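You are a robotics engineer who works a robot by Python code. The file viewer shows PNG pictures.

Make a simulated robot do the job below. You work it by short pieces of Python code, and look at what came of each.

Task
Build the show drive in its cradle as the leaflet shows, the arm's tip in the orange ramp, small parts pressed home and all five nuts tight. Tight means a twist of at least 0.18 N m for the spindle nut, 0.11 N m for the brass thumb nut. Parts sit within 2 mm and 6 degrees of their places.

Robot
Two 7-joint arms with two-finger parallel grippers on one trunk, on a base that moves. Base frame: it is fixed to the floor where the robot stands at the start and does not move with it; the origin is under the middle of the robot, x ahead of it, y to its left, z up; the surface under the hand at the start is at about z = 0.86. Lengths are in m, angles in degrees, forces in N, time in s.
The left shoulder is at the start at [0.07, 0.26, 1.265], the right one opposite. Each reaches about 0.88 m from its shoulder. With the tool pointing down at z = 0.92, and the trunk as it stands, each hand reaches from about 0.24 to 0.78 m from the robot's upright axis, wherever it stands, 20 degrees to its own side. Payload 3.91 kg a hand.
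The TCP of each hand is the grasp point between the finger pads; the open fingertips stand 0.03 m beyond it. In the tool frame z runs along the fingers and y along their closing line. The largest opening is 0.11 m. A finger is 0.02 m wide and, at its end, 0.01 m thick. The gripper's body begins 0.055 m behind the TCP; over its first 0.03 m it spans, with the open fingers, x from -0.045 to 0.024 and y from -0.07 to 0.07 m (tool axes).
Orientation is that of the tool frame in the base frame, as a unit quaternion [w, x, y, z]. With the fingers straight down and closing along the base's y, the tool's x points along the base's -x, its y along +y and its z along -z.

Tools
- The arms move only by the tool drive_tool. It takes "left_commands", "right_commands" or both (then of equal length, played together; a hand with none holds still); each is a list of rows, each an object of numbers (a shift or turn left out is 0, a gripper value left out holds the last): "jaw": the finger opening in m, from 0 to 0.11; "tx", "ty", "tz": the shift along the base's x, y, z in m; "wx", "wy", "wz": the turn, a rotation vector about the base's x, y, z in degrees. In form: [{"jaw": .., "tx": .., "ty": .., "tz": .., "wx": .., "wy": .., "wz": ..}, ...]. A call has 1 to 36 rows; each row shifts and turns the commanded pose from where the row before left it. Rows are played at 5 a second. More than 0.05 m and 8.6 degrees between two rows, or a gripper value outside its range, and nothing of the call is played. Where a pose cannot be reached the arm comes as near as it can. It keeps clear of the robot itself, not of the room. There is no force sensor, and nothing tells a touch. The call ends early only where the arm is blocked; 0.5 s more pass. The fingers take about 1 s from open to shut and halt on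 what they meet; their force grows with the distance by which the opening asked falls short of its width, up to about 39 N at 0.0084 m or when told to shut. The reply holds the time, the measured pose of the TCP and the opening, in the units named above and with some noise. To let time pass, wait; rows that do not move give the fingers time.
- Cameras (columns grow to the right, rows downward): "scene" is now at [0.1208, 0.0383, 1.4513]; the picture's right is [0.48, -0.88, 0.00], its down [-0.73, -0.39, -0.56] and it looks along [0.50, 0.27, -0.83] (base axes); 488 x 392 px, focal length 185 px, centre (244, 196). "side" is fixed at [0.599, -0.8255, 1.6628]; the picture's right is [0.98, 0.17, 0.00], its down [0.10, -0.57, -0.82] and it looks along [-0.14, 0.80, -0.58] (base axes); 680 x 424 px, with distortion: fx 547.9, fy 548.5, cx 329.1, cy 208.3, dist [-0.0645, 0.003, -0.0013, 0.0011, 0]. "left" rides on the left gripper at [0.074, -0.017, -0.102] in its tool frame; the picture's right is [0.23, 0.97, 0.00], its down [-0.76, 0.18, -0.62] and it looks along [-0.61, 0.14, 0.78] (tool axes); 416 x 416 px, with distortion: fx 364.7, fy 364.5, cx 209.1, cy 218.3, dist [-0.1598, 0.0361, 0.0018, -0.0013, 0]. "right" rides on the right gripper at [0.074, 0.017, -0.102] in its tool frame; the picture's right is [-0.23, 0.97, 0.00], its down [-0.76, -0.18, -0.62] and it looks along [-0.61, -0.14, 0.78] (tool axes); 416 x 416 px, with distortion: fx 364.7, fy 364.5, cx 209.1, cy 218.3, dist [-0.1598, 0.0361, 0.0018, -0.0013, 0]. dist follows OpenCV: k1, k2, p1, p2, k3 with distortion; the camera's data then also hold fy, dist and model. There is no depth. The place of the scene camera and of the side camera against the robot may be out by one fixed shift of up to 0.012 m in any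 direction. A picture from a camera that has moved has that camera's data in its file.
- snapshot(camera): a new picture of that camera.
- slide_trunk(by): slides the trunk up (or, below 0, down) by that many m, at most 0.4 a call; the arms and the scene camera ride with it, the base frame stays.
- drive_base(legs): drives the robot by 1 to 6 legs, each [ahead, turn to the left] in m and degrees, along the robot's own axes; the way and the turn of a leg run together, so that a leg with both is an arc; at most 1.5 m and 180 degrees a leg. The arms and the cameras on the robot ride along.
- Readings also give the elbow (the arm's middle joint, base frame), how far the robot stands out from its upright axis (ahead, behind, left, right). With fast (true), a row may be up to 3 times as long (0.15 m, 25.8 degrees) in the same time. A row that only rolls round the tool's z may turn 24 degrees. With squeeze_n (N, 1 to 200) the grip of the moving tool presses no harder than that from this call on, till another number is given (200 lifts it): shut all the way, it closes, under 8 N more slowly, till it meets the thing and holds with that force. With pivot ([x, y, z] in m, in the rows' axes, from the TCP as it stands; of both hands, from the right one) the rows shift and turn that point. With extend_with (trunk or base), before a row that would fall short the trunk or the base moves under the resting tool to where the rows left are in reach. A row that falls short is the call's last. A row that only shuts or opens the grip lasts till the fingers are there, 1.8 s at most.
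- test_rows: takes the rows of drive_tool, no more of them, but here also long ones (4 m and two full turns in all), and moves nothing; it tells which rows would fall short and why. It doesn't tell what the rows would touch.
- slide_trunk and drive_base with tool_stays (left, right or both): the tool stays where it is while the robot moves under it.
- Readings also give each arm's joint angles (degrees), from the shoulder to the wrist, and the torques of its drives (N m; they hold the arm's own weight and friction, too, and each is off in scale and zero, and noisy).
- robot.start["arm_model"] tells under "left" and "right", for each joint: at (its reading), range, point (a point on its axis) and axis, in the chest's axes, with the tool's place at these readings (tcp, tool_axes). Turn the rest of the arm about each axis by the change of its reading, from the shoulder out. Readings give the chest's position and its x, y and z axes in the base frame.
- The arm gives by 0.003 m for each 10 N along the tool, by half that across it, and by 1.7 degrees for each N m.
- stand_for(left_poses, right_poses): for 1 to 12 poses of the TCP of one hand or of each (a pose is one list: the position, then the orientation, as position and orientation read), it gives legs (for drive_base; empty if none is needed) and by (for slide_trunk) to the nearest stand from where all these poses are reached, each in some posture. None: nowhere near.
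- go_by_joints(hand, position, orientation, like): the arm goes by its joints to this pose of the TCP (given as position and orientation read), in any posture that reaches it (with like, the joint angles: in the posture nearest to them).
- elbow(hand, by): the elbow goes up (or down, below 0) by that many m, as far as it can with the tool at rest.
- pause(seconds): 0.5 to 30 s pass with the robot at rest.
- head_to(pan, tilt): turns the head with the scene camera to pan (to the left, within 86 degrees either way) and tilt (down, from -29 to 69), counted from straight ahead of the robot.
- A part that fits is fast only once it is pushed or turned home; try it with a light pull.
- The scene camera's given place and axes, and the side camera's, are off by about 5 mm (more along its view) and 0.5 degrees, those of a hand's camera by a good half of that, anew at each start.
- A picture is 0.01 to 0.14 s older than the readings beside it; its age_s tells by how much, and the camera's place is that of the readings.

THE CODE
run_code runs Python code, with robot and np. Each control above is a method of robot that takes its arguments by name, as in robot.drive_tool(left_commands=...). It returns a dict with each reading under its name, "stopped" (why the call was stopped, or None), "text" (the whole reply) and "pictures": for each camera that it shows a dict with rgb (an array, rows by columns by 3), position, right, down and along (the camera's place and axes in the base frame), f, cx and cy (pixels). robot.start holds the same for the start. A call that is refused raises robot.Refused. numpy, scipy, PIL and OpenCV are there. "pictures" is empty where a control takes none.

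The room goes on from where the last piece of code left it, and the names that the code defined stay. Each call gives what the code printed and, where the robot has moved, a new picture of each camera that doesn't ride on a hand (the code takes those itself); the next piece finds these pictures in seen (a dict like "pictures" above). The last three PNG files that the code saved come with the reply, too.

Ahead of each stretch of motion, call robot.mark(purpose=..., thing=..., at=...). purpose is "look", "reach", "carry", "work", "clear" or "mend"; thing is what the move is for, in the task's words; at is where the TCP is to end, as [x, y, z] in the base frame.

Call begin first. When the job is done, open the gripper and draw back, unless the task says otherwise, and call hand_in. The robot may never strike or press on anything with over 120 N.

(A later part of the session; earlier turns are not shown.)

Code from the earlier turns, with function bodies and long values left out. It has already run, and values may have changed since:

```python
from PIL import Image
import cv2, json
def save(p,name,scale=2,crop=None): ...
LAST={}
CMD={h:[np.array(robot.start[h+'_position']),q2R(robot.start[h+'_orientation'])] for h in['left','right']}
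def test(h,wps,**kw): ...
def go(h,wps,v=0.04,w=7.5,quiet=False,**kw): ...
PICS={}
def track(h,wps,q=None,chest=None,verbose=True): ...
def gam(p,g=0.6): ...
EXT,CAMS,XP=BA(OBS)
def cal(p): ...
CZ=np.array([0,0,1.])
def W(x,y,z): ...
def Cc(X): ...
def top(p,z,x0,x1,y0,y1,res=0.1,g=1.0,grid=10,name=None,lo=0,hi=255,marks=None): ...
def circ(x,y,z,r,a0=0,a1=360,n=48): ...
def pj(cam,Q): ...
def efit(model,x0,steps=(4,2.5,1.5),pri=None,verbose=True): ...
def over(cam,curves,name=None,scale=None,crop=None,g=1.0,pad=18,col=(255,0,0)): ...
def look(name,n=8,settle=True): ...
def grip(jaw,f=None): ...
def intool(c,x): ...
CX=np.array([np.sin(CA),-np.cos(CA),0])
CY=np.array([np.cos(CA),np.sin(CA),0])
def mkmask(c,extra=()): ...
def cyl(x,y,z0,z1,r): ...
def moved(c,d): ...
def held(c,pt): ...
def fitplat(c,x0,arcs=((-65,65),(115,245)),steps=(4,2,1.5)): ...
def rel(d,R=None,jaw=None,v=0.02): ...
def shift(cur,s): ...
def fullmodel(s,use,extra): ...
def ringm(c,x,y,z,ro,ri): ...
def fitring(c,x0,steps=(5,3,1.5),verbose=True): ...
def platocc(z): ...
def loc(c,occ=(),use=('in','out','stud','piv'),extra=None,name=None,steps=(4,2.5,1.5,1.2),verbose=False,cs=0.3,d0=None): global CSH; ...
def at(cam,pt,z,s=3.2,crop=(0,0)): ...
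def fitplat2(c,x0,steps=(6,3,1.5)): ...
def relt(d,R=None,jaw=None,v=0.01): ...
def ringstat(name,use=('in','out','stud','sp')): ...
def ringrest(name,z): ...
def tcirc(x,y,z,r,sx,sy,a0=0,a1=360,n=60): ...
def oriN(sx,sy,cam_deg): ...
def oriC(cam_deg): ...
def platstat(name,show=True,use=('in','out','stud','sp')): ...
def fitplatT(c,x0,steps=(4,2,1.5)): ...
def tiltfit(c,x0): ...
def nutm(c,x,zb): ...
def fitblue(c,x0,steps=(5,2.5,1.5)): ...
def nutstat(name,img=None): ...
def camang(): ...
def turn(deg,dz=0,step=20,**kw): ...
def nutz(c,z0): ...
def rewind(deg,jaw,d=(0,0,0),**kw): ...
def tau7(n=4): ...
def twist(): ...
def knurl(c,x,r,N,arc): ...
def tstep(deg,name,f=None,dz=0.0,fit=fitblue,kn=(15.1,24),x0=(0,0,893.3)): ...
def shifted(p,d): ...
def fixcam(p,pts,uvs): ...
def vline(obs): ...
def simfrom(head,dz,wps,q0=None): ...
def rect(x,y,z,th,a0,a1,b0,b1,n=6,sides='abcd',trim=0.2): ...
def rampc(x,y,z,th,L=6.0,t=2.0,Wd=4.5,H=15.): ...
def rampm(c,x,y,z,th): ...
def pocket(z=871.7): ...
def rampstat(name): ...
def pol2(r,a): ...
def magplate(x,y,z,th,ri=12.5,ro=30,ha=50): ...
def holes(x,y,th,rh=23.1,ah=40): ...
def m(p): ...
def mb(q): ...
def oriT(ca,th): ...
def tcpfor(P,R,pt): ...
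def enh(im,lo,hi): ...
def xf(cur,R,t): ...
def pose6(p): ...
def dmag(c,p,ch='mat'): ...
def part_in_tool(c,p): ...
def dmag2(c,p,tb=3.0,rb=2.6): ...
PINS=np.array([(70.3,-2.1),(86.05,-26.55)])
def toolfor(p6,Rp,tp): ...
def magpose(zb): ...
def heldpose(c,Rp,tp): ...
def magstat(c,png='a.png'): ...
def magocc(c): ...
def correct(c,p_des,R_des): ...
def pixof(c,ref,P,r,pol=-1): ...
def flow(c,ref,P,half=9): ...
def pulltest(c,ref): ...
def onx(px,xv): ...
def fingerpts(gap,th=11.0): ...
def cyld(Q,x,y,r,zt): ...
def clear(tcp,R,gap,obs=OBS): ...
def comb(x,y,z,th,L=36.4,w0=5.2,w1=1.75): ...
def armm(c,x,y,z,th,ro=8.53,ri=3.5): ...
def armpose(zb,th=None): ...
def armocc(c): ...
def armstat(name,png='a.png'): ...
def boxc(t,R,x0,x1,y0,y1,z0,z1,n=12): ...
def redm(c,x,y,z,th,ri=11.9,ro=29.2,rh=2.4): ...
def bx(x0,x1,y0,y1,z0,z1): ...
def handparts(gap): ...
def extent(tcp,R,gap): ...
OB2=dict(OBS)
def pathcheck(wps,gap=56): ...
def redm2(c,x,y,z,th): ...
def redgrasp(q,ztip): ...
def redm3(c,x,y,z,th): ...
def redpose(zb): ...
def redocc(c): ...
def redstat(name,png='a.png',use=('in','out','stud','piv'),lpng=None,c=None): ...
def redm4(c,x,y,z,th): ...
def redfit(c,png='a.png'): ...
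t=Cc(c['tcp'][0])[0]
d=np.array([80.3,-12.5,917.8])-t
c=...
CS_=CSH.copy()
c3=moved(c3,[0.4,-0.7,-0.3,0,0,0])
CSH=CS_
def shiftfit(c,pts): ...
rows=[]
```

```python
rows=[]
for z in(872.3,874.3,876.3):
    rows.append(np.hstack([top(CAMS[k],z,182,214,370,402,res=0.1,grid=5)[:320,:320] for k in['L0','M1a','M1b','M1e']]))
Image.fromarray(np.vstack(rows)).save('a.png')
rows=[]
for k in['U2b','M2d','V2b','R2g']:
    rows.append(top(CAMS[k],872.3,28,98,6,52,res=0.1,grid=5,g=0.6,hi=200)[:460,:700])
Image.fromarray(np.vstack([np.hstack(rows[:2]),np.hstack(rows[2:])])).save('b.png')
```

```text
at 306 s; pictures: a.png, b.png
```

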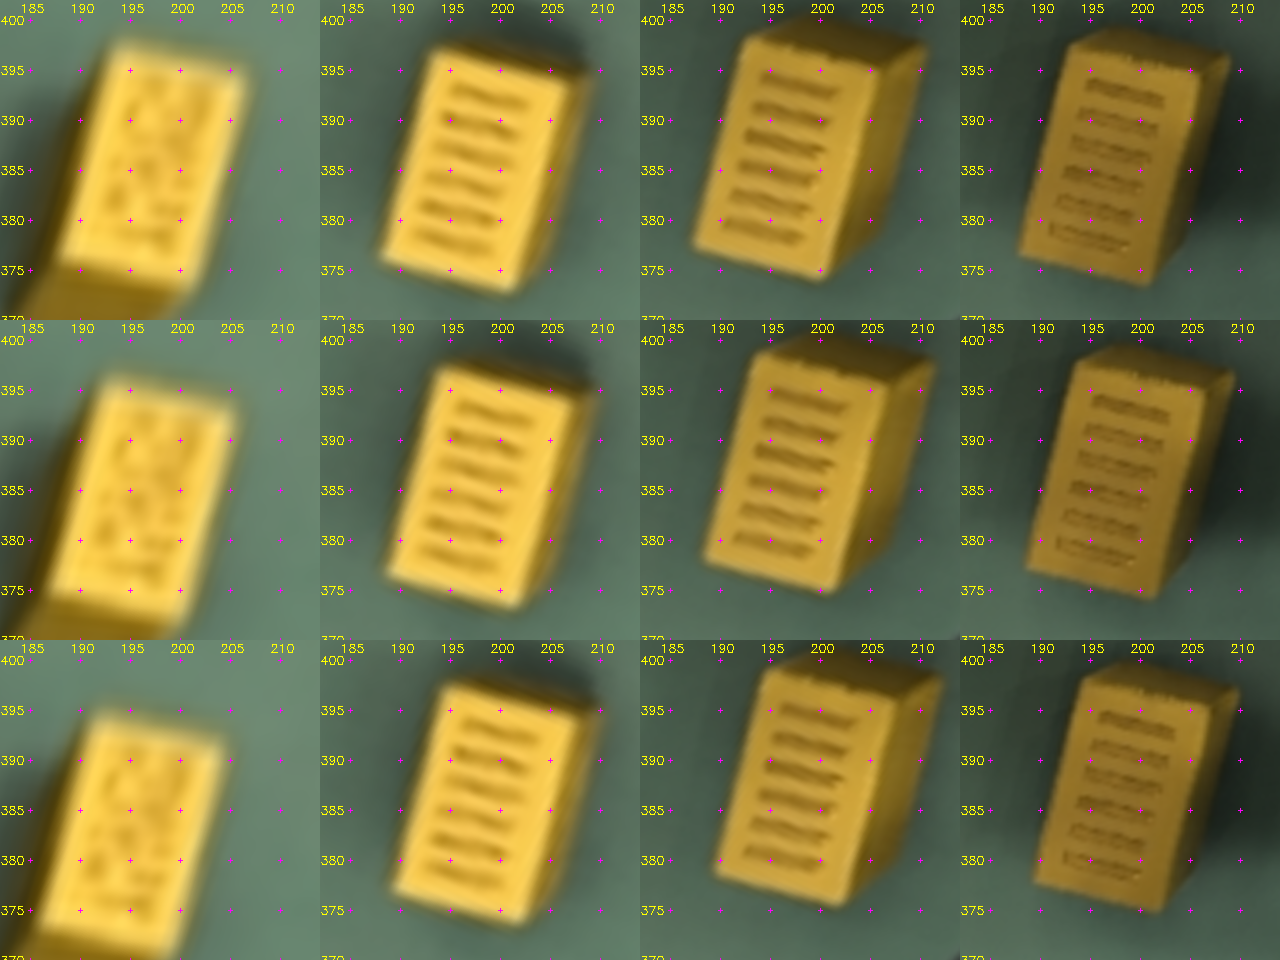

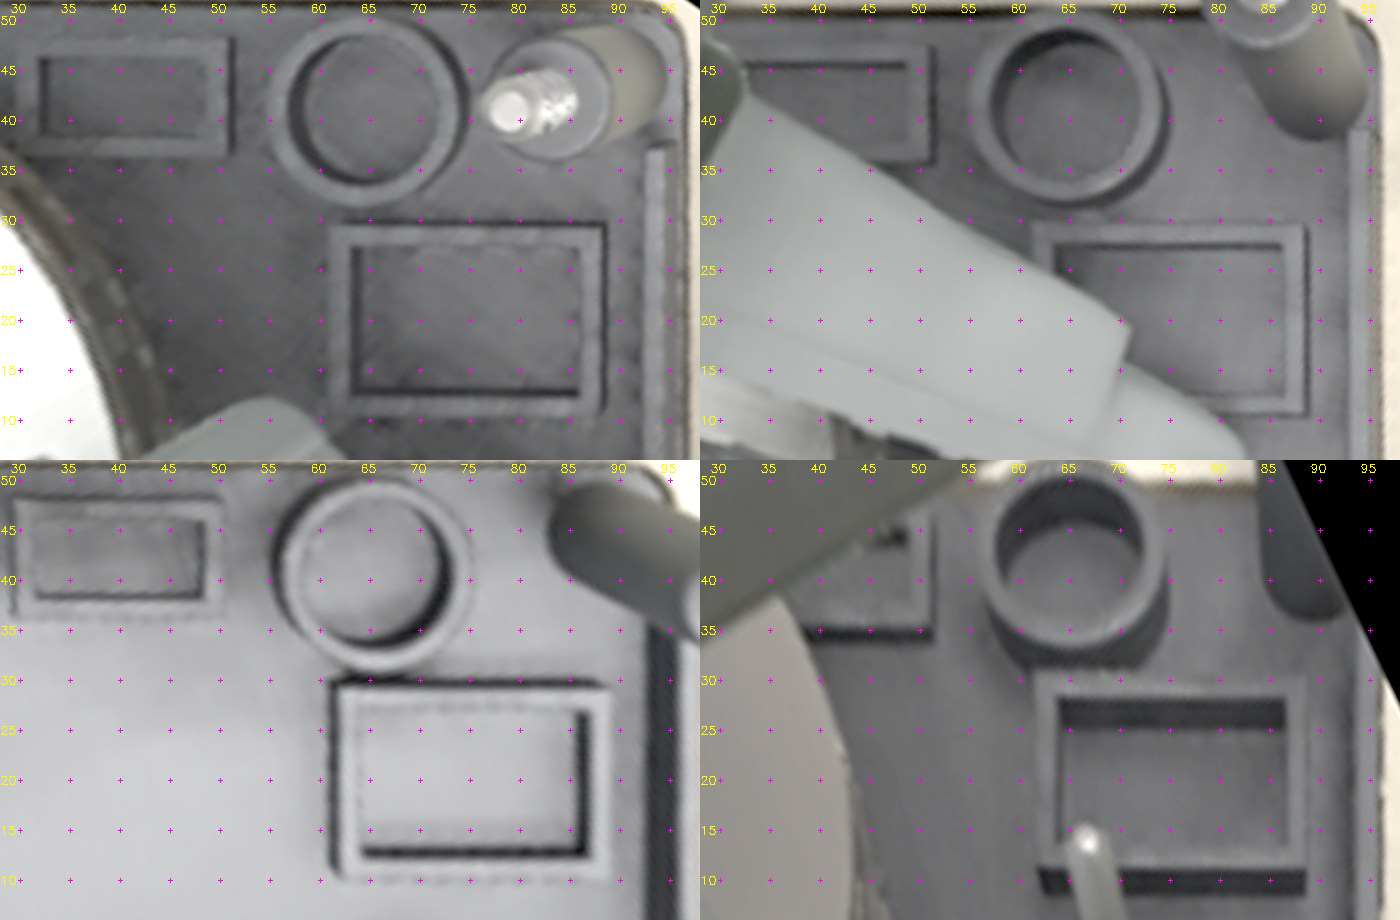

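```python
YC=np.array([197.2,385.5]);YTH=76.5;RL=oriT(YTH,30);e=YC-pol2(6,YTH)
pgr=tcpfor((e[0],e[1],861.8),RL,(-10,0,30));hov=pgr+(-2*CX-8*CY+18*CZ)*1e-3
wps=[(W(82,-10,950),None,None,0.016),(W(150,170,955),oriT(65,18),0.028,0.045),(hov+(-8*CX-35*CY+12*CZ)*1e-3,RL,None,0.04),(hov,RL,None,0.02)]
track('left',wps+[(pgr,RL)]);r=test('left',wps+[(pgr,RL)]);ok=pathcheck(wps+[(pgr,RL)],28)
def blk(c,x,y,z,th,a=11.0,b=7.0,ch='rb',sides='abcd'): return [(c,cu,-1,ch) for cu in rect(x,y,z,th,-a,a,-b,b,8,sides,0.12)]
if 'every row' in r['text'] and ok>15:
    robot.mark(purpose="clear",thing="red upper magnet",at=list(map(float,wps[0][0])))
    go('left',wps[:1],quiet=True,squeeze_n=200)
    robot.mark(purpose="reach",thing="yellow connector",at=list(map(float,pgr)))
    go('left',wps[1:],w=8.4)
    c=look('Y1a');save(c,'a.png',3);over(c,[e_[1] for e_ in blk(c,*YC,872.3,YTH)],'b.png',pad=25)
```

```text
[0.36  0.028 0.952] True [  75.   54. -124.  136.  -60.  -38.  -42.] max elbow v 0.221
[ 0.539 -0.042  0.957] True [  77.   53. -114.  114.  -48.  -35.  -43.] max elbow v 0.224
[ 0.699 -0.077  0.925] True [  73.   42. -111.   83.  -33.  -30.  -50.] max elbow v 0.201
[ 0.734 -0.086  0.913] True [  72.   37. -111.   71.  -31.  -23.  -53.] max elbow v 0.113
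[ 0.742 -0.088  0.895] True [  70.   35. -111.   66.  -29.  -21.  -55.] max elbow v 0.099
every row is in reach
{'leaflet': (47.7, 'housing'), 'glass': (49.2, 'camera')}
left t=309.9 pos [0.7238 0.1577 0.9124] err mm [ 1.8 -0.2 -0.2] rot err [-0.51 -0.18 -0.39] gap 0.028 q [71.4, 37.1, -110.7, 71.0, -30.8, -23.0, -54.2] tau [23.77, 4.68, 4.89, -0.33, 0.98, -0.43, -0.07]
Y1a tcp(chassis mm) [193.3 366.4 911.1] vs cmd [ 1.1 -0.6  0.3] rot [-0.41 -0.15 -0.42] gap 0.028 elbow v 0.116
b.png crop (159, 103, 246, 205) scale 9.804
at 310 s; pictures: scene, side, a.png, b.png
```

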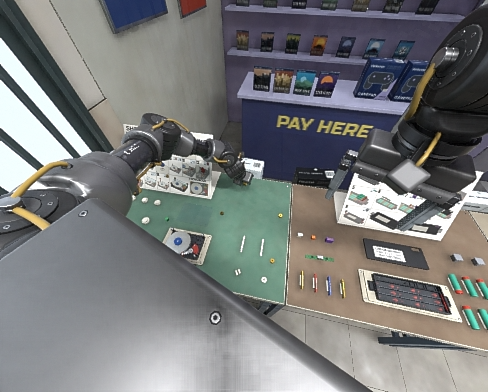

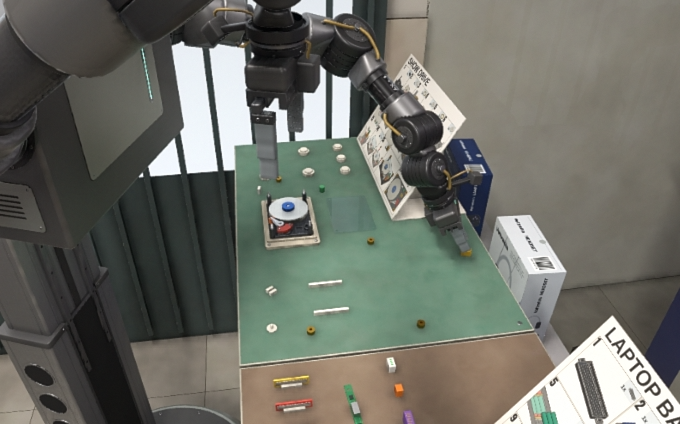

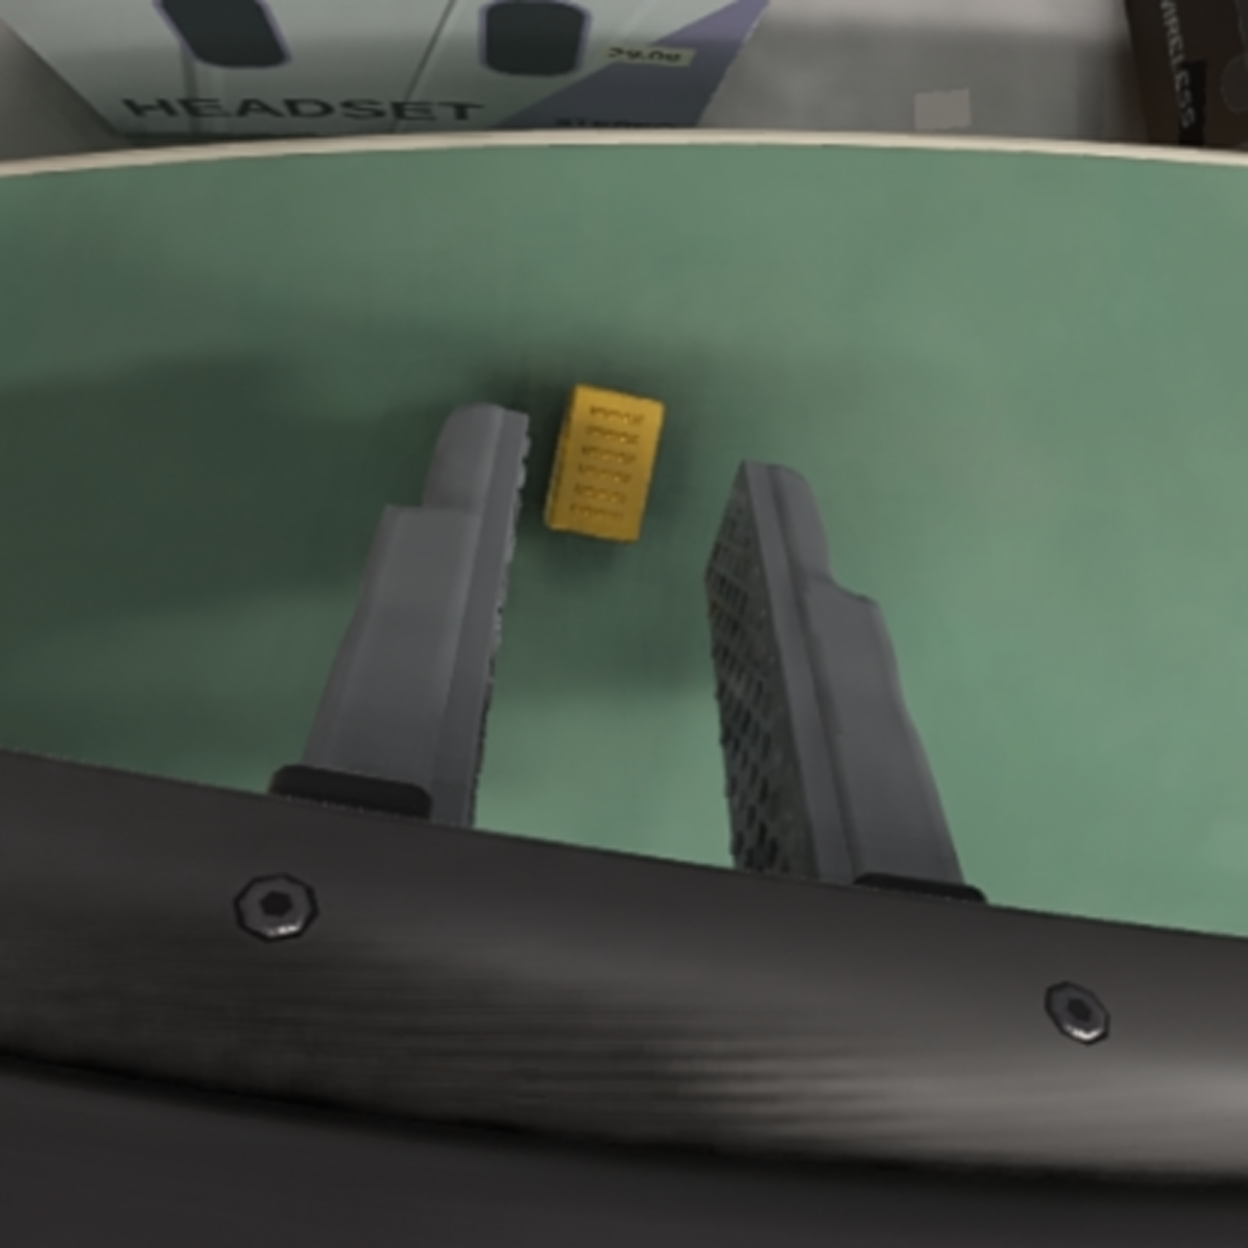

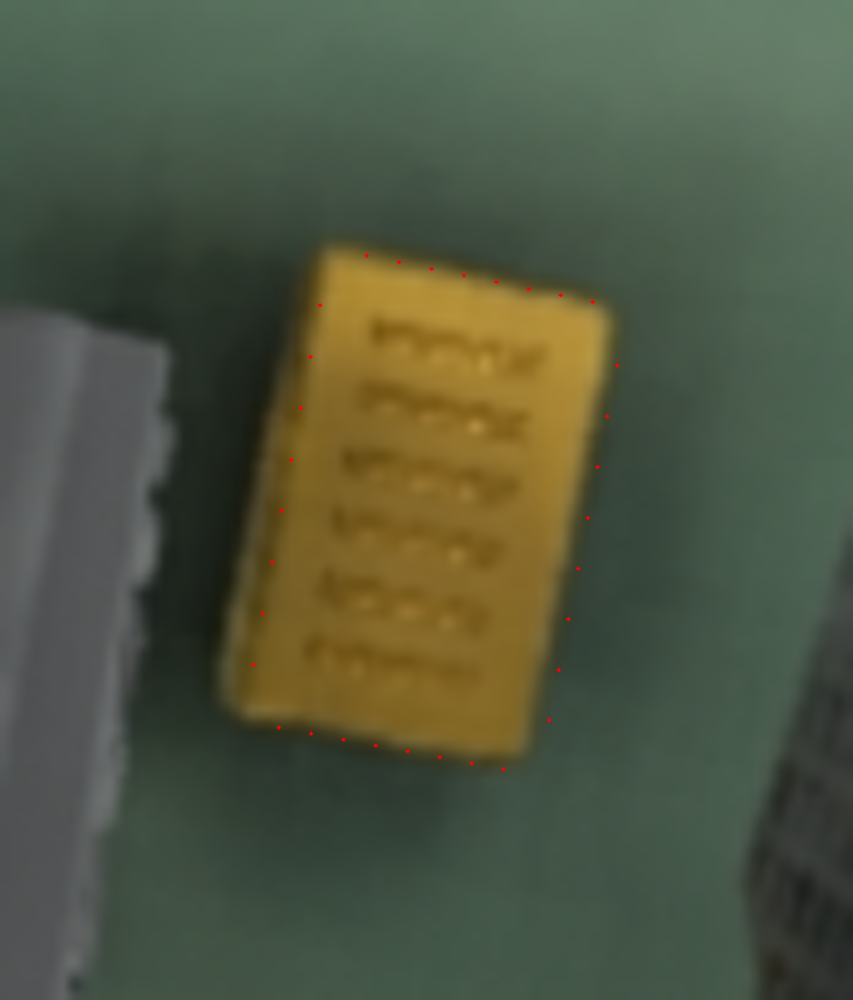

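```python
YC=np.array([196.8,385.8]);e=YC-pol2(6,YTH);pgr=tcpfor((e[0],e[1],861.8),RL,(-10,0,30));pd,Rd=correct(c,pgr,RL)
go('left',[(pd+[0,0,0.008],Rd,0.022,0.008),(pd,Rd,None,0.004)],quiet=True)
grip(0.0,12)
c=look('Y1b',settle=False);over(c,[e_[1] for e_ in blk(c,*YC,872.3,YTH)],'b.png',pad=25)
YR,Yt=part_in_tool(c,[*YC,872.3,YTH,0,0])
if 0.0115<LAST['left_finger_gap']<0.015:
    p2,R2=correct(c,*toolfor([185,300,872.3,YTH-40,0,0],YR,Yt));p2[2]=CMD['left'][0][2]
    wps=[rel((-0.5,-3,5),v=0.006),(p2+[0,0,0.004],R2,None,0.018),(p2-[0,0,0.001],R2,None,0.003)]
    pathcheck(wps,14);track('left',wps)
    robot.mark(purpose="carry",thing="yellow connector, away from the glass",at=list(map(float,p2)))
    go('left',wps,w=8.4)
    c=look('Y1c');save(c,'a.png',3);print(LAST['left_joint torques'],heldpose(c,YR,Yt).round(1))
```

```text
left t=312.6 pos [0.7302 0.1593 0.8954] err mm [ 0.9 -0.3  1.1] rot err [-0.36 -0.08 -0.3 ] gap 0.0137 q [69.5, 34.6, -110.8, 65.7, -29.4, -21.4, -55.1] tau [23.69, 4.85, 4.45, -0.74, 0.78, -0.35, -0.06]
Y1b tcp(chassis mm) [194.  372.9 894. ] vs cmd [ 0.3 -0.9  1.5] rot [-0.39 -0.09 -0.32] gap 0.0137 elbow v 0.099
b.png crop (160, 115, 251, 223) scale 9.259
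{'leaflet': (28.9, 'housing'), 'glass': (50.0, 'camera')}
[ 0.738 -0.086  0.899] True [  70.   35. -111.   67.  -30.  -23.  -54.] max elbow v 0.103
[ 0.661 -0.066  0.898] True [  73.   47. -122.   82.  -14.   -7.  -90.] max elbow v 0.175
[ 0.661 -0.066  0.893] True [  72.   46. -122.   81.  -14.   -7.  -90.] max elbow v 0.173
left t=314.6 pos [0.6479 0.1515 0.8957] err mm [ 1.6 -0.8  2.4] rot err [-0.19 -0.06 -0.18] gap 0.0137 q [72.5, 45.9, -122.3, 80.9, -13.7, -6.6, -90.2] tau [17.83, 4.5, 3.98, -0.4, 0.69, 0.0, -0.06]
Y1c tcp(chassis mm) [174.7 292.7 893.7] vs cmd [ 1.  -0.8  2.2] rot [-0.21 -0.09 -0.34] gap 0.0137 elbow v 0.172
[17.98, 4.26, 3.73, -0.53, 0.69, 0.02, -0.07] [185.1 300.8 872.   36.5   0.3   0.1]
at 315 s; pictures: scene, side, b.png, a.png
```

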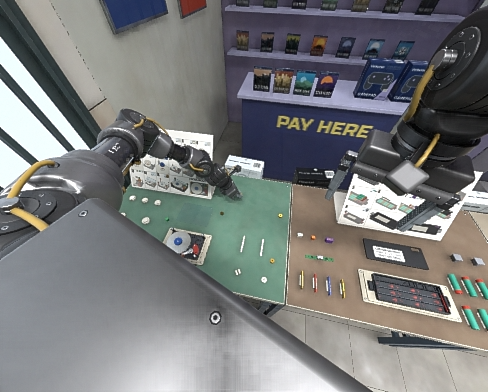

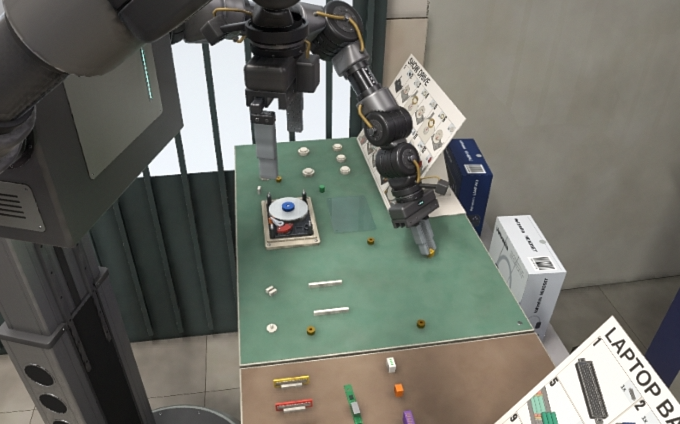

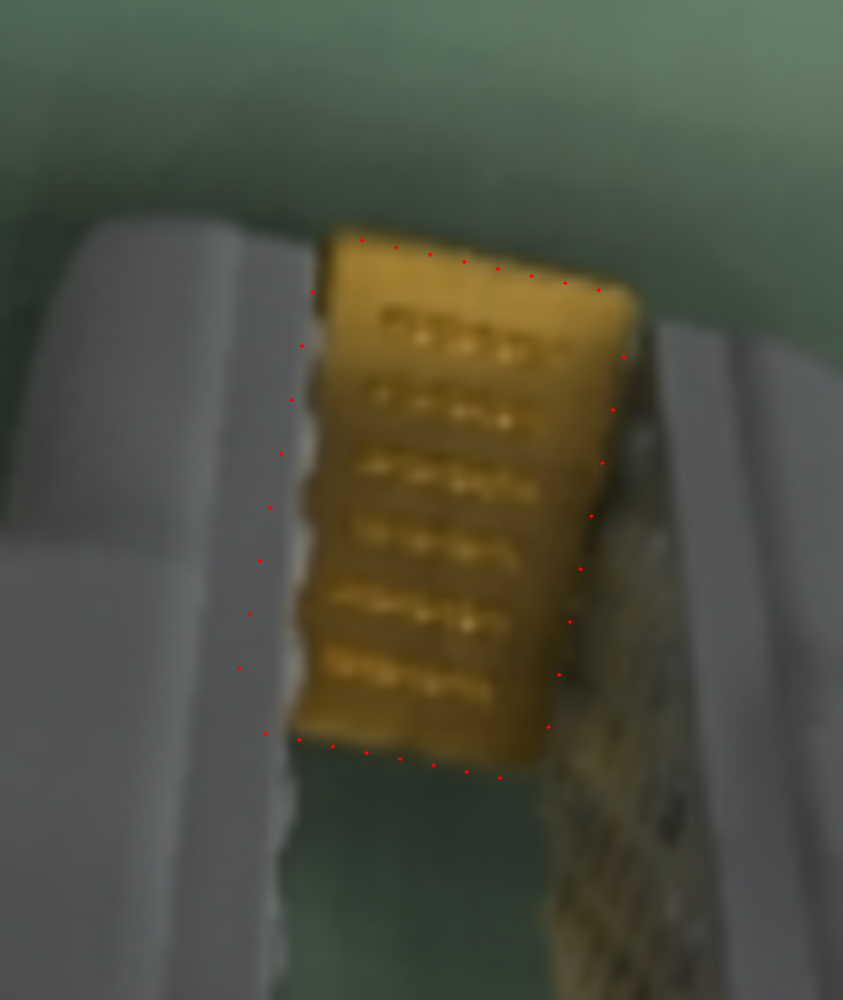

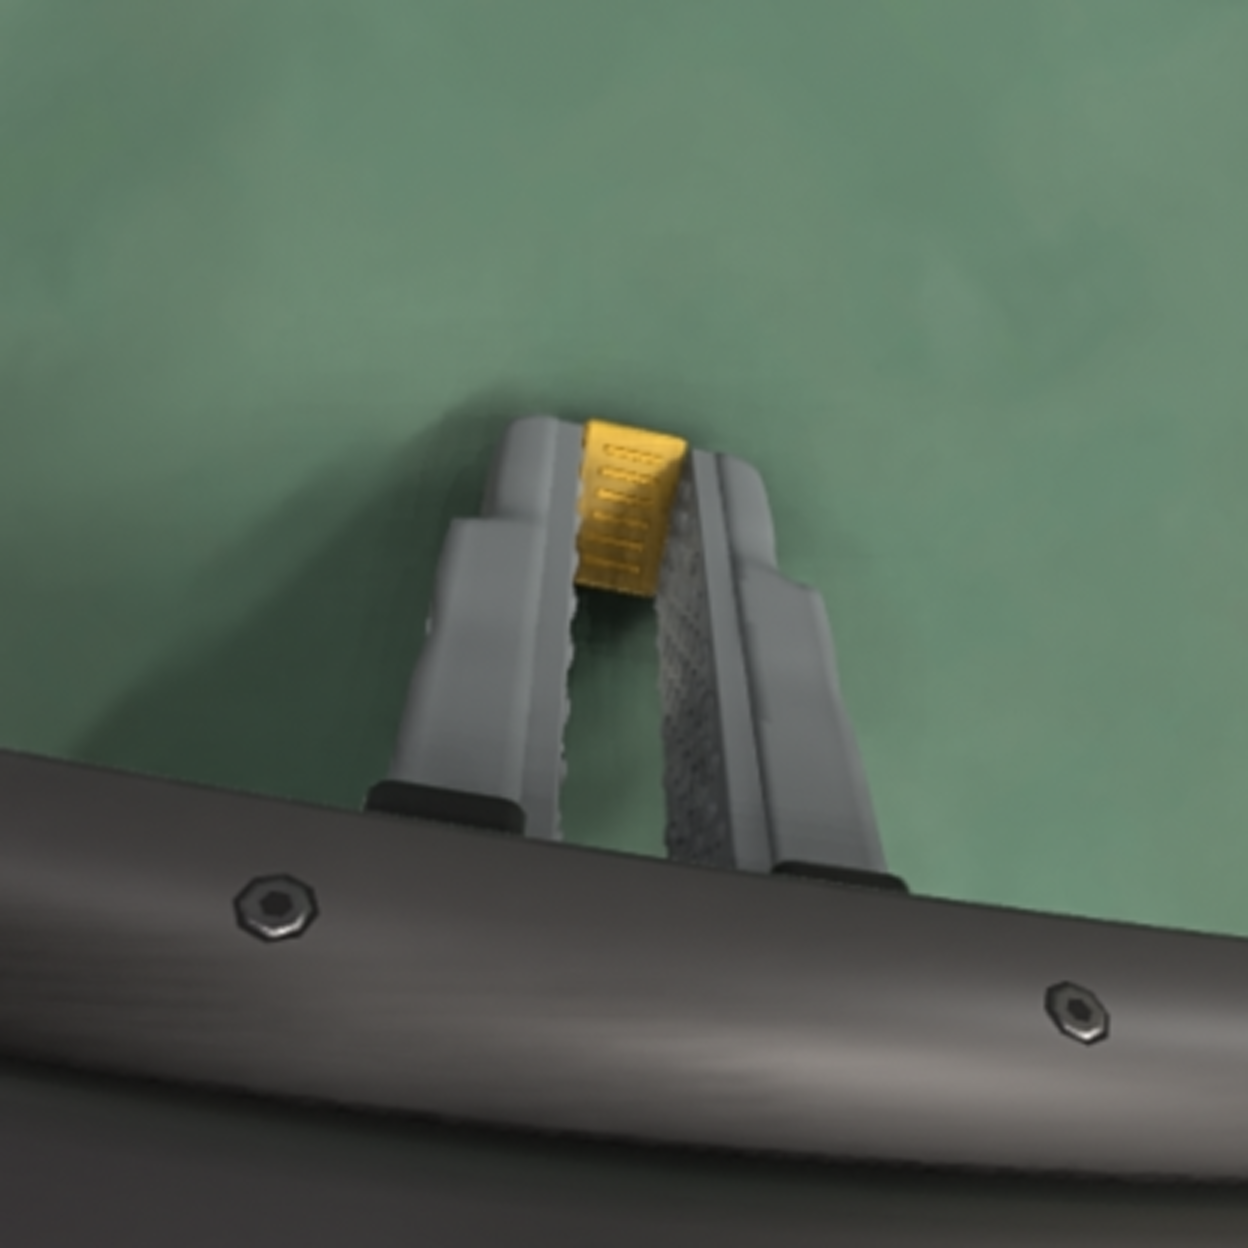

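```python
p=heldpose(c,YR,Yt);YC=p[:2]+0.4*pol2(1,p[3]-90);YTH=p[3]
Rg=oriC(YTH+90);pg=W(YC[0],YC[1],897.5);pd,Rd=correct(c,pg,Rg);pd=pd+[0,0,0.0016]
wps=[rel((0,0,5),v=0.006),(pd,Rd,None,0.02)]
pathcheck(wps,40);track('left',wps);r=test('left',wps)
robot.mark(purpose="reach",thing="yellow connector",at=list(map(float,pg)))
grip(0.038,200)
go('left',wps,w=8.4)
c=look('Y1d');mkmask(c);save(c,'a.png',3)
def ym(c,x,y,z,th):
    # far top edge, both end top edges, near bottom edge (camera on the +90 side)
    return blk(c,x,y,z,th,10.9,6.9,sides='acd')+blk(c,x,y,z-14,th,10.9,6.9,sides='b')
q=efit(lambda q:ym(c,q[0],q[1],872.3,q[2]),[*YC,YTH],steps=(4,2,1.5));print(intool(c,[q[0],q[1],872.3]),q[2]+90-camang())
over(c,[e_[1] for e_ in ym(c,q[0],q[1],872.3,q[2])+blk(c,q[0],q[1],872.3,q[2],10.9,6.9,sides='b')],'b.png',pad=25)
```

```text
{'leaflet': (28.9, 'housing'), 'glass': (77.6, 'camera')}
[ 0.661 -0.066  0.898] True [  73.   46. -122.   82.  -14.   -7.  -90.] max elbow v 0.174
[ 0.668 -0.077  0.899] True [  71.   28. -103.   53.  -63.   -1.   -6.] max elbow v 0.17
every row is in reach
left t=315.9 pos [0.6485 0.1521 0.8939] err mm [ 2.2 -0.2  0.6] rot err [-0.19 -0.06 -0.18] gap 0.0385 q [72.4, 45.8, -122.3, 80.8, -13.6, -6.6, -90.3] tau [19.67, 4.45, 4.77, -0.59, 1.24, 0.02, -0.09]
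left t=318.9 pos [0.6588 0.1441 0.8976] err mm [ 1.6 -0.6 -1.1] rot err [-0.35 -0.39 -0.03] gap 0.0385 q [70.9, 28.7, -102.8, 54.4, -62.1, -1.0, -5.8] tau [24.34, 3.43, 3.95, -0.58, 0.17, -0.03, -0.09]
Y1d tcp(chassis mm) [186.2 299.8 895.8] vs cmd [ 0.6 -1.9 -1.1] rot [-0.37 -0.5  -0.2 ] gap 0.0385 elbow v 0.06
fit [186.67 300.21  36.53] sd [0.04 0.05 0.4 ] n [8, 8, 8, 8] med px [0.05, 0.16, 0.98, 0.16]
[ 0.11  0.46 23.49] -0.1852314822487955
b.png crop (153, 113, 261, 216) scale 9.259
at 319 s; pictures: scene, side, a.png, b.png
```

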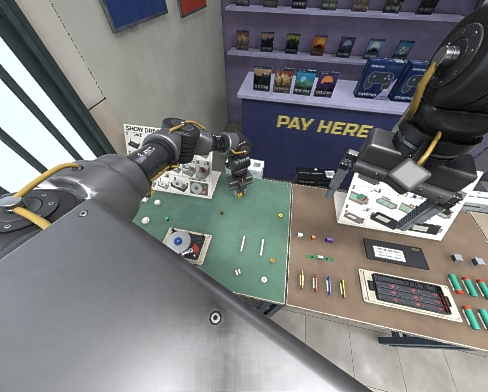

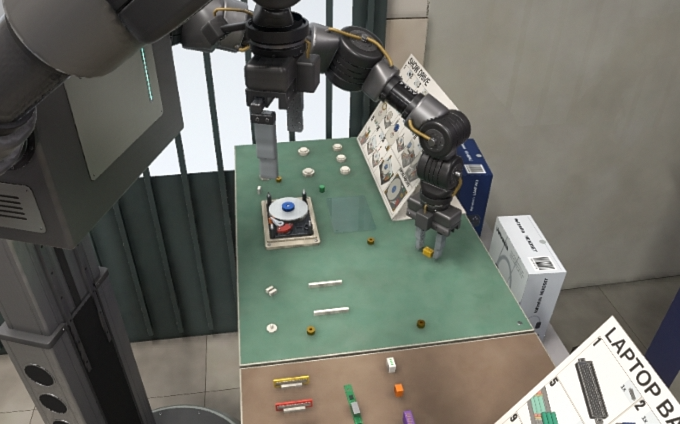

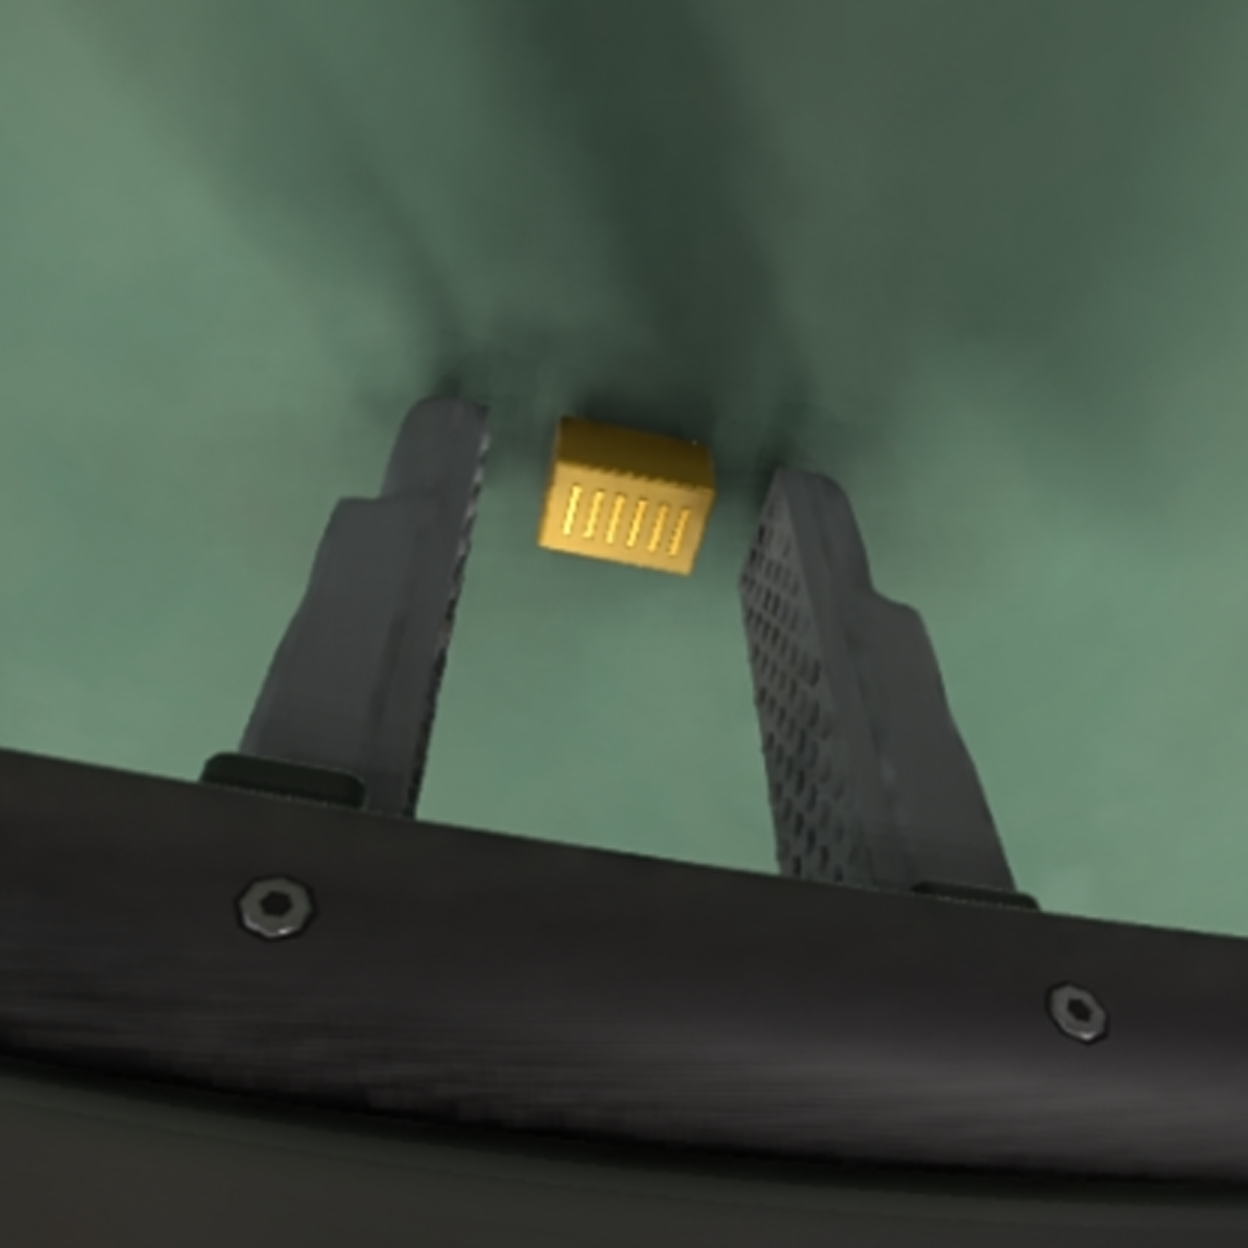

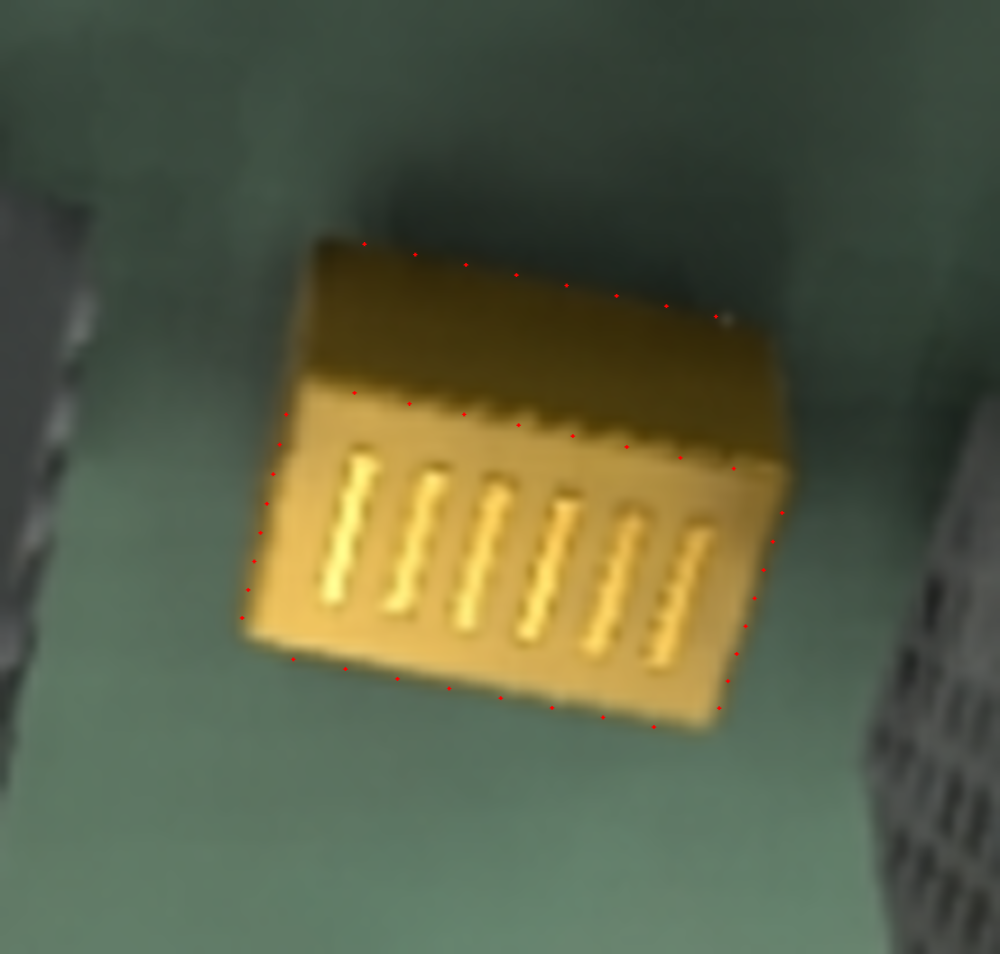

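```python
go('left',[rel((0,0,1.3),jaw=0.028)],quiet=True)
grip(0.0,25)
c=look('Y1e',settle=False);c.pop('mask',None)
def ym(c,x,y,z,th,a=10.75,b=6.75,h=14.0):
    return blk(c,x,y,z,th,a,b,sides='ad')+blk(c,x,y,z-h,th,a,b,sides='b')+[(c,rect(x,y,z,th,-a,a,-b,b,8,'b',0.12)[0],-1,'r')]
qq=efit(lambda q:ym(c,q[0],q[1],858.3+q[4],q[2],10.75,q[3],q[4]),[*q[:2],q[2],6.8,14],steps=(3,2,1.2))
YA,YB,YH=10.75,qq[3],qq[4];over(c,[e_[1] for e_ in ym(c,qq[0],qq[1],858.3+YH,qq[2],YA,YB,YH)],'b.png',pad=25)
YR,Yt=part_in_tool(c,[qq[0],qq[1],858.3+YH,qq[2],0,0]);print(Yt.round(2),YR.round(3))
YP=np.array([75.0,20.0])
def ypose(zb): return toolfor([YP[0],YP[1],zb+YH,0,0,0],YR,Yt)
OB3=dict(OB2);OB3['redA']=(66.7,3.5,2,887);print(clear(*ypose(869.5),25,OB3))
ph,Rh=ypose(893)
wps=[rel((0,-3,12),v=0.007),(W(165,240,935),None,None,0.035),(W(95,60,957),Rh,None,0.045),(W(76,21,950),Rh,None,0.025),(ph,Rh,None,0.01)]
pathcheck(wps,22);track('left',wps);r=test('left',wps)
def yocc(c):
    R,t=pose6(heldpose(c,YR,Yt));return bx(-11,11,-7,7,-14,0)@R.T+t
if 'every row' in r['text'] and 0.019<LAST['left_finger_gap']<0.023:
    robot.mark(purpose="carry",thing="yellow connector",at=list(map(float,ypose(869.5)[0])))
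    go('left',wps,w=8.4)
    c=look('Y2a');c=loc(c,[cyl(0,0,873,885.4,47.5),yocc(c)],cs=0.5,name='a.png');CAMS['Y2a']=c;print(heldpose(c,YR,Yt).round(2))
```

```text
left t=321.1 pos [0.6568 0.144  0.8997] err mm [-0.4 -0.7 -0.3] rot err [-0.45 -0.45 -0.18] gap 0.0209 q [71.0, 28.9, -102.8, 54.9, -62.3, -1.1, -5.7] tau [24.15, 3.37, 3.65, -0.92, 0.24, -0.03, -0.14]
Y1e tcp(chassis mm) [185.2 299.4 898.2] vs cmd [-0.1 -1.1 -0. ] rot [-0.42 -0.4  -0.24] gap 0.0209 elbow v 0.059
fit [132.88 261.66  36.72   6.97  14.05] sd [0. 0. 0. 0. 0.] n [0, 0, 0, 0] med px [None, None, None, None]
b.png crop (1, 81, 103, 182) scale 9.804
[  0.94 -64.67  25.5 ] [[ 0.004  1.    -0.005]
 [ 1.    -0.004  0.005]
 [ 0.005 -0.005 -1.   ]]
{'platter': 67.2, 'pinA': 43.8, 'pinB': 44.6, 'bossA': 43.0, 'bossB': 42.4, 'post': 53.4, 'stud': 54.9, 'post2': 24.2, 'stud2': 24.2, 'ramp': 87.3, 'hub': 53.7, 'redA': 47.7}
{'leaflet': (33.7, 'camera'), 'glass': (80.4, 'camera')}
[ 0.665 -0.077  0.912] True [  72.   30. -102.   58.  -64.   -2.   -4.] max elbow v 0.066
[ 0.609 -0.057  0.937] True [ 72.  40. -99.  81. -68. -10.   7.] max elbow v 0.129
[0.429 0.014 0.959] True [  70.   57. -105.  125.  -68.  -27.   -6.] max elbow v 0.235
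[0.391 0.034 0.952] True [  66.   60. -107.  131.  -67.  -33.   -5.] max elbow v 0.253
[ 0.388 -0.03   0.935] True [  66.   47. -108.  127.  -70.  -34.    6.] max elbow v 0.229
every row is in reach
left t=325.1 pos [0.3783 0.0961 0.9349] err mm [ 1.7 -1.9  0.2] rot err [-0.34 -0.09  0.05] gap 0.0209 q [65.6, 47.3, -107.4, 126.8, -69.3, -33.7, 5.5] tau [15.23, 4.93, 3.72, 2.71, 0.11, 0.03, -0.09]
Y2a tcp(chassis mm) [141.   20.  933.5] vs cmd [ 1.4 -1.   0.6] rot [-0.45 -0.04 -0.05] gap 0.0209 elbow v 0.181
  located tcp [141.82  18.61 932.58] tilt/yaw [  0.83  -0.18 179.58] d [ 0.86 -1.36 -0.89  0.    0.03 -0.11] cradle [ 0.51  0.16 -0.1 ]
a.png crop (0, 0, 416, 300) scale 3
[ 77.49  19.81 906.26  -0.17  -0.13  -0.43]
at 326 s; pictures: scene, side, b.png, a.png
```

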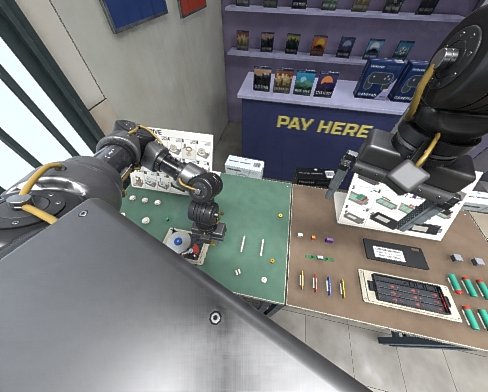

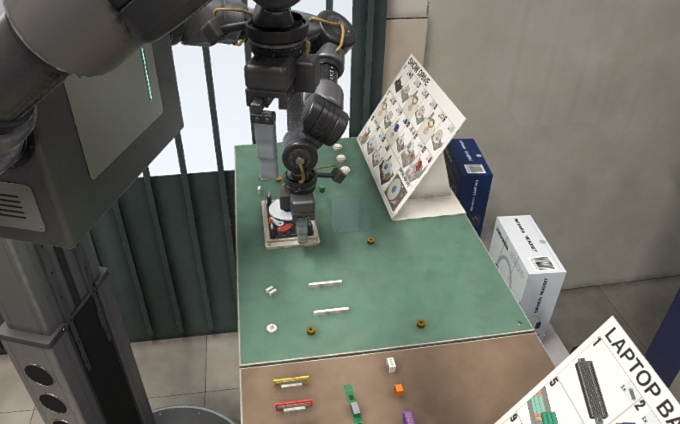

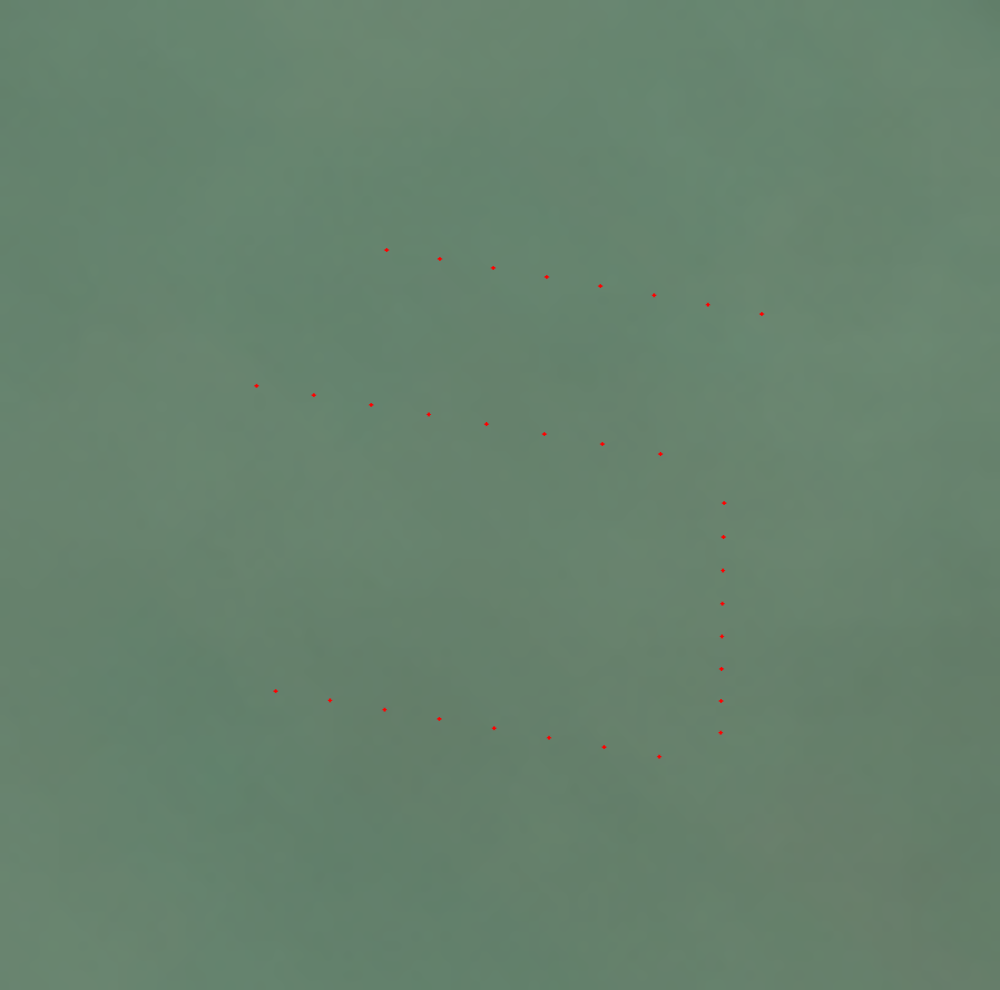

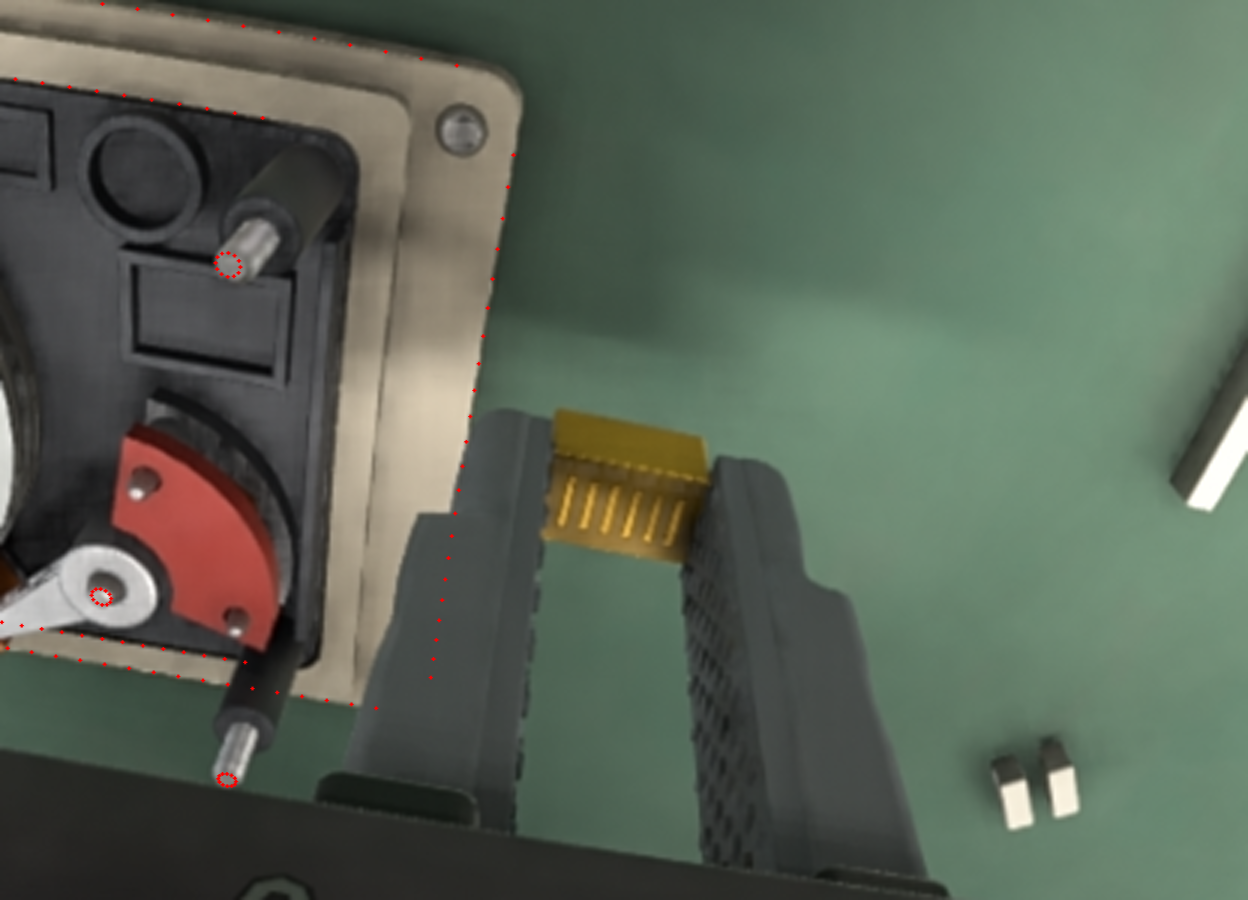

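```python
c=CAMS['Y1e'];c.pop('mask',None)
def ym(c,x,y,z,th,a=10.75,b=6.75,h=14.0):
    return blk(c,x,y,z,th,a,b,sides='d')+blk(c,x,y,z-h,th,a,b,sides='b')
c0=CAMS['Y1d'];c0.pop('mask',None)
def ym0(c,x,y,z,th,a,b,h): return blk(c,x,y,z,th,a,b,sides='acd')+blk(c,x,y,z-h,th,a,b,sides='b')+[(c,rect(x,y,z,th,-a,a,-b,b,8,'b',0.12)[0],-1,'r')]
qq=efit(lambda q:ym0(c0,q[0],q[1],858.3+q[5],q[2],q[3],q[4],q[5]),[186.67,300.21,36.53,10.8,6.8,14],steps=(2,1.2),pri=lambda y:(y-[186.67,300.21,36.53,10.8,6.8,14])/2)
YA,YB,YH=qq[3:]
# in the hand: centred between the pads and square to them; only its place along the pads is fitted
t0=Cc(c['tcp'][0])[0];ca=np.degrees(np.arctan2(c['tcp'][1][:,0]@CY,c['tcp'][1][:,0]@CX))
base=held(c,(0,0,t0[2]-858.3-YH))
s=efit(lambda s:ym(c,*(base[:2]+pol2(s[0],ca)),858.3+YH,ca-90,YA,YB,YH),[0.5],steps=(3,1.5),pri=lambda y:y/3)
YR,Yt=part_in_tool(c,[*(base[:2]+pol2(s[0],ca)),858.3+YH,ca-90,0,0]);print(Yt.round(2))
def ycur(p): R,t=pose6(p);return [xf(cu,R,t) for cu in rect(0,0,0,0,-YA,YA,-YB,YB,8,'abcd',0.05)+rect(0,0,-YH,0,-YA,YA,-YB,YB,10,'b',0)]
c=cal(PICS['Y2a']);c=loc(c,[cyl(0,0,873,885.4,47.5),yocc(c)],cs=0.5);CAMS['Y2a']=c
over(c,ycur(heldpose(c,YR,Yt)),'b.png',pad=15)
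q=redfit(c,'a.png')
```

```text
fit [186.66 300.31  36.46  10.92   6.72  13.66] sd [0.07 0.05 0.28 0.03 0.06 0.2 ] n [8, 8, 8, 8, 8] med px [0.05, 0.16, 0.06, 0.06, 0.63]
fit [0.02] sd [0.04] n [8, 8] med px [0.19, 0.16]
[ 0.02 -0.   26.22]
  located tcp [141.8   18.6  932.59] tilt/yaw [  0.83  -0.18 179.6 ] d [ 0.85 -1.37 -0.88  0.    0.02 -0.1 ] cradle [ 0.51  0.11 -0.07]
b.png crop (162, 120, 250, 202) scale 11.364
fit [ 62.22 -23.65 887.13  29.84   0.38   0.36] sd [0.07 0.14 0.17 0.22 0.27 0.37] n [22, 12, 10, 10, 8, 8] med px [0.09, 0.1, 0.05, 0.07, 0.2, 0.18]
top z at holes [887.23, 886.97]
a.png crop (11, 121, 115, 240) scale 8.403
at 326 s; pictures: b.png, a.png
```

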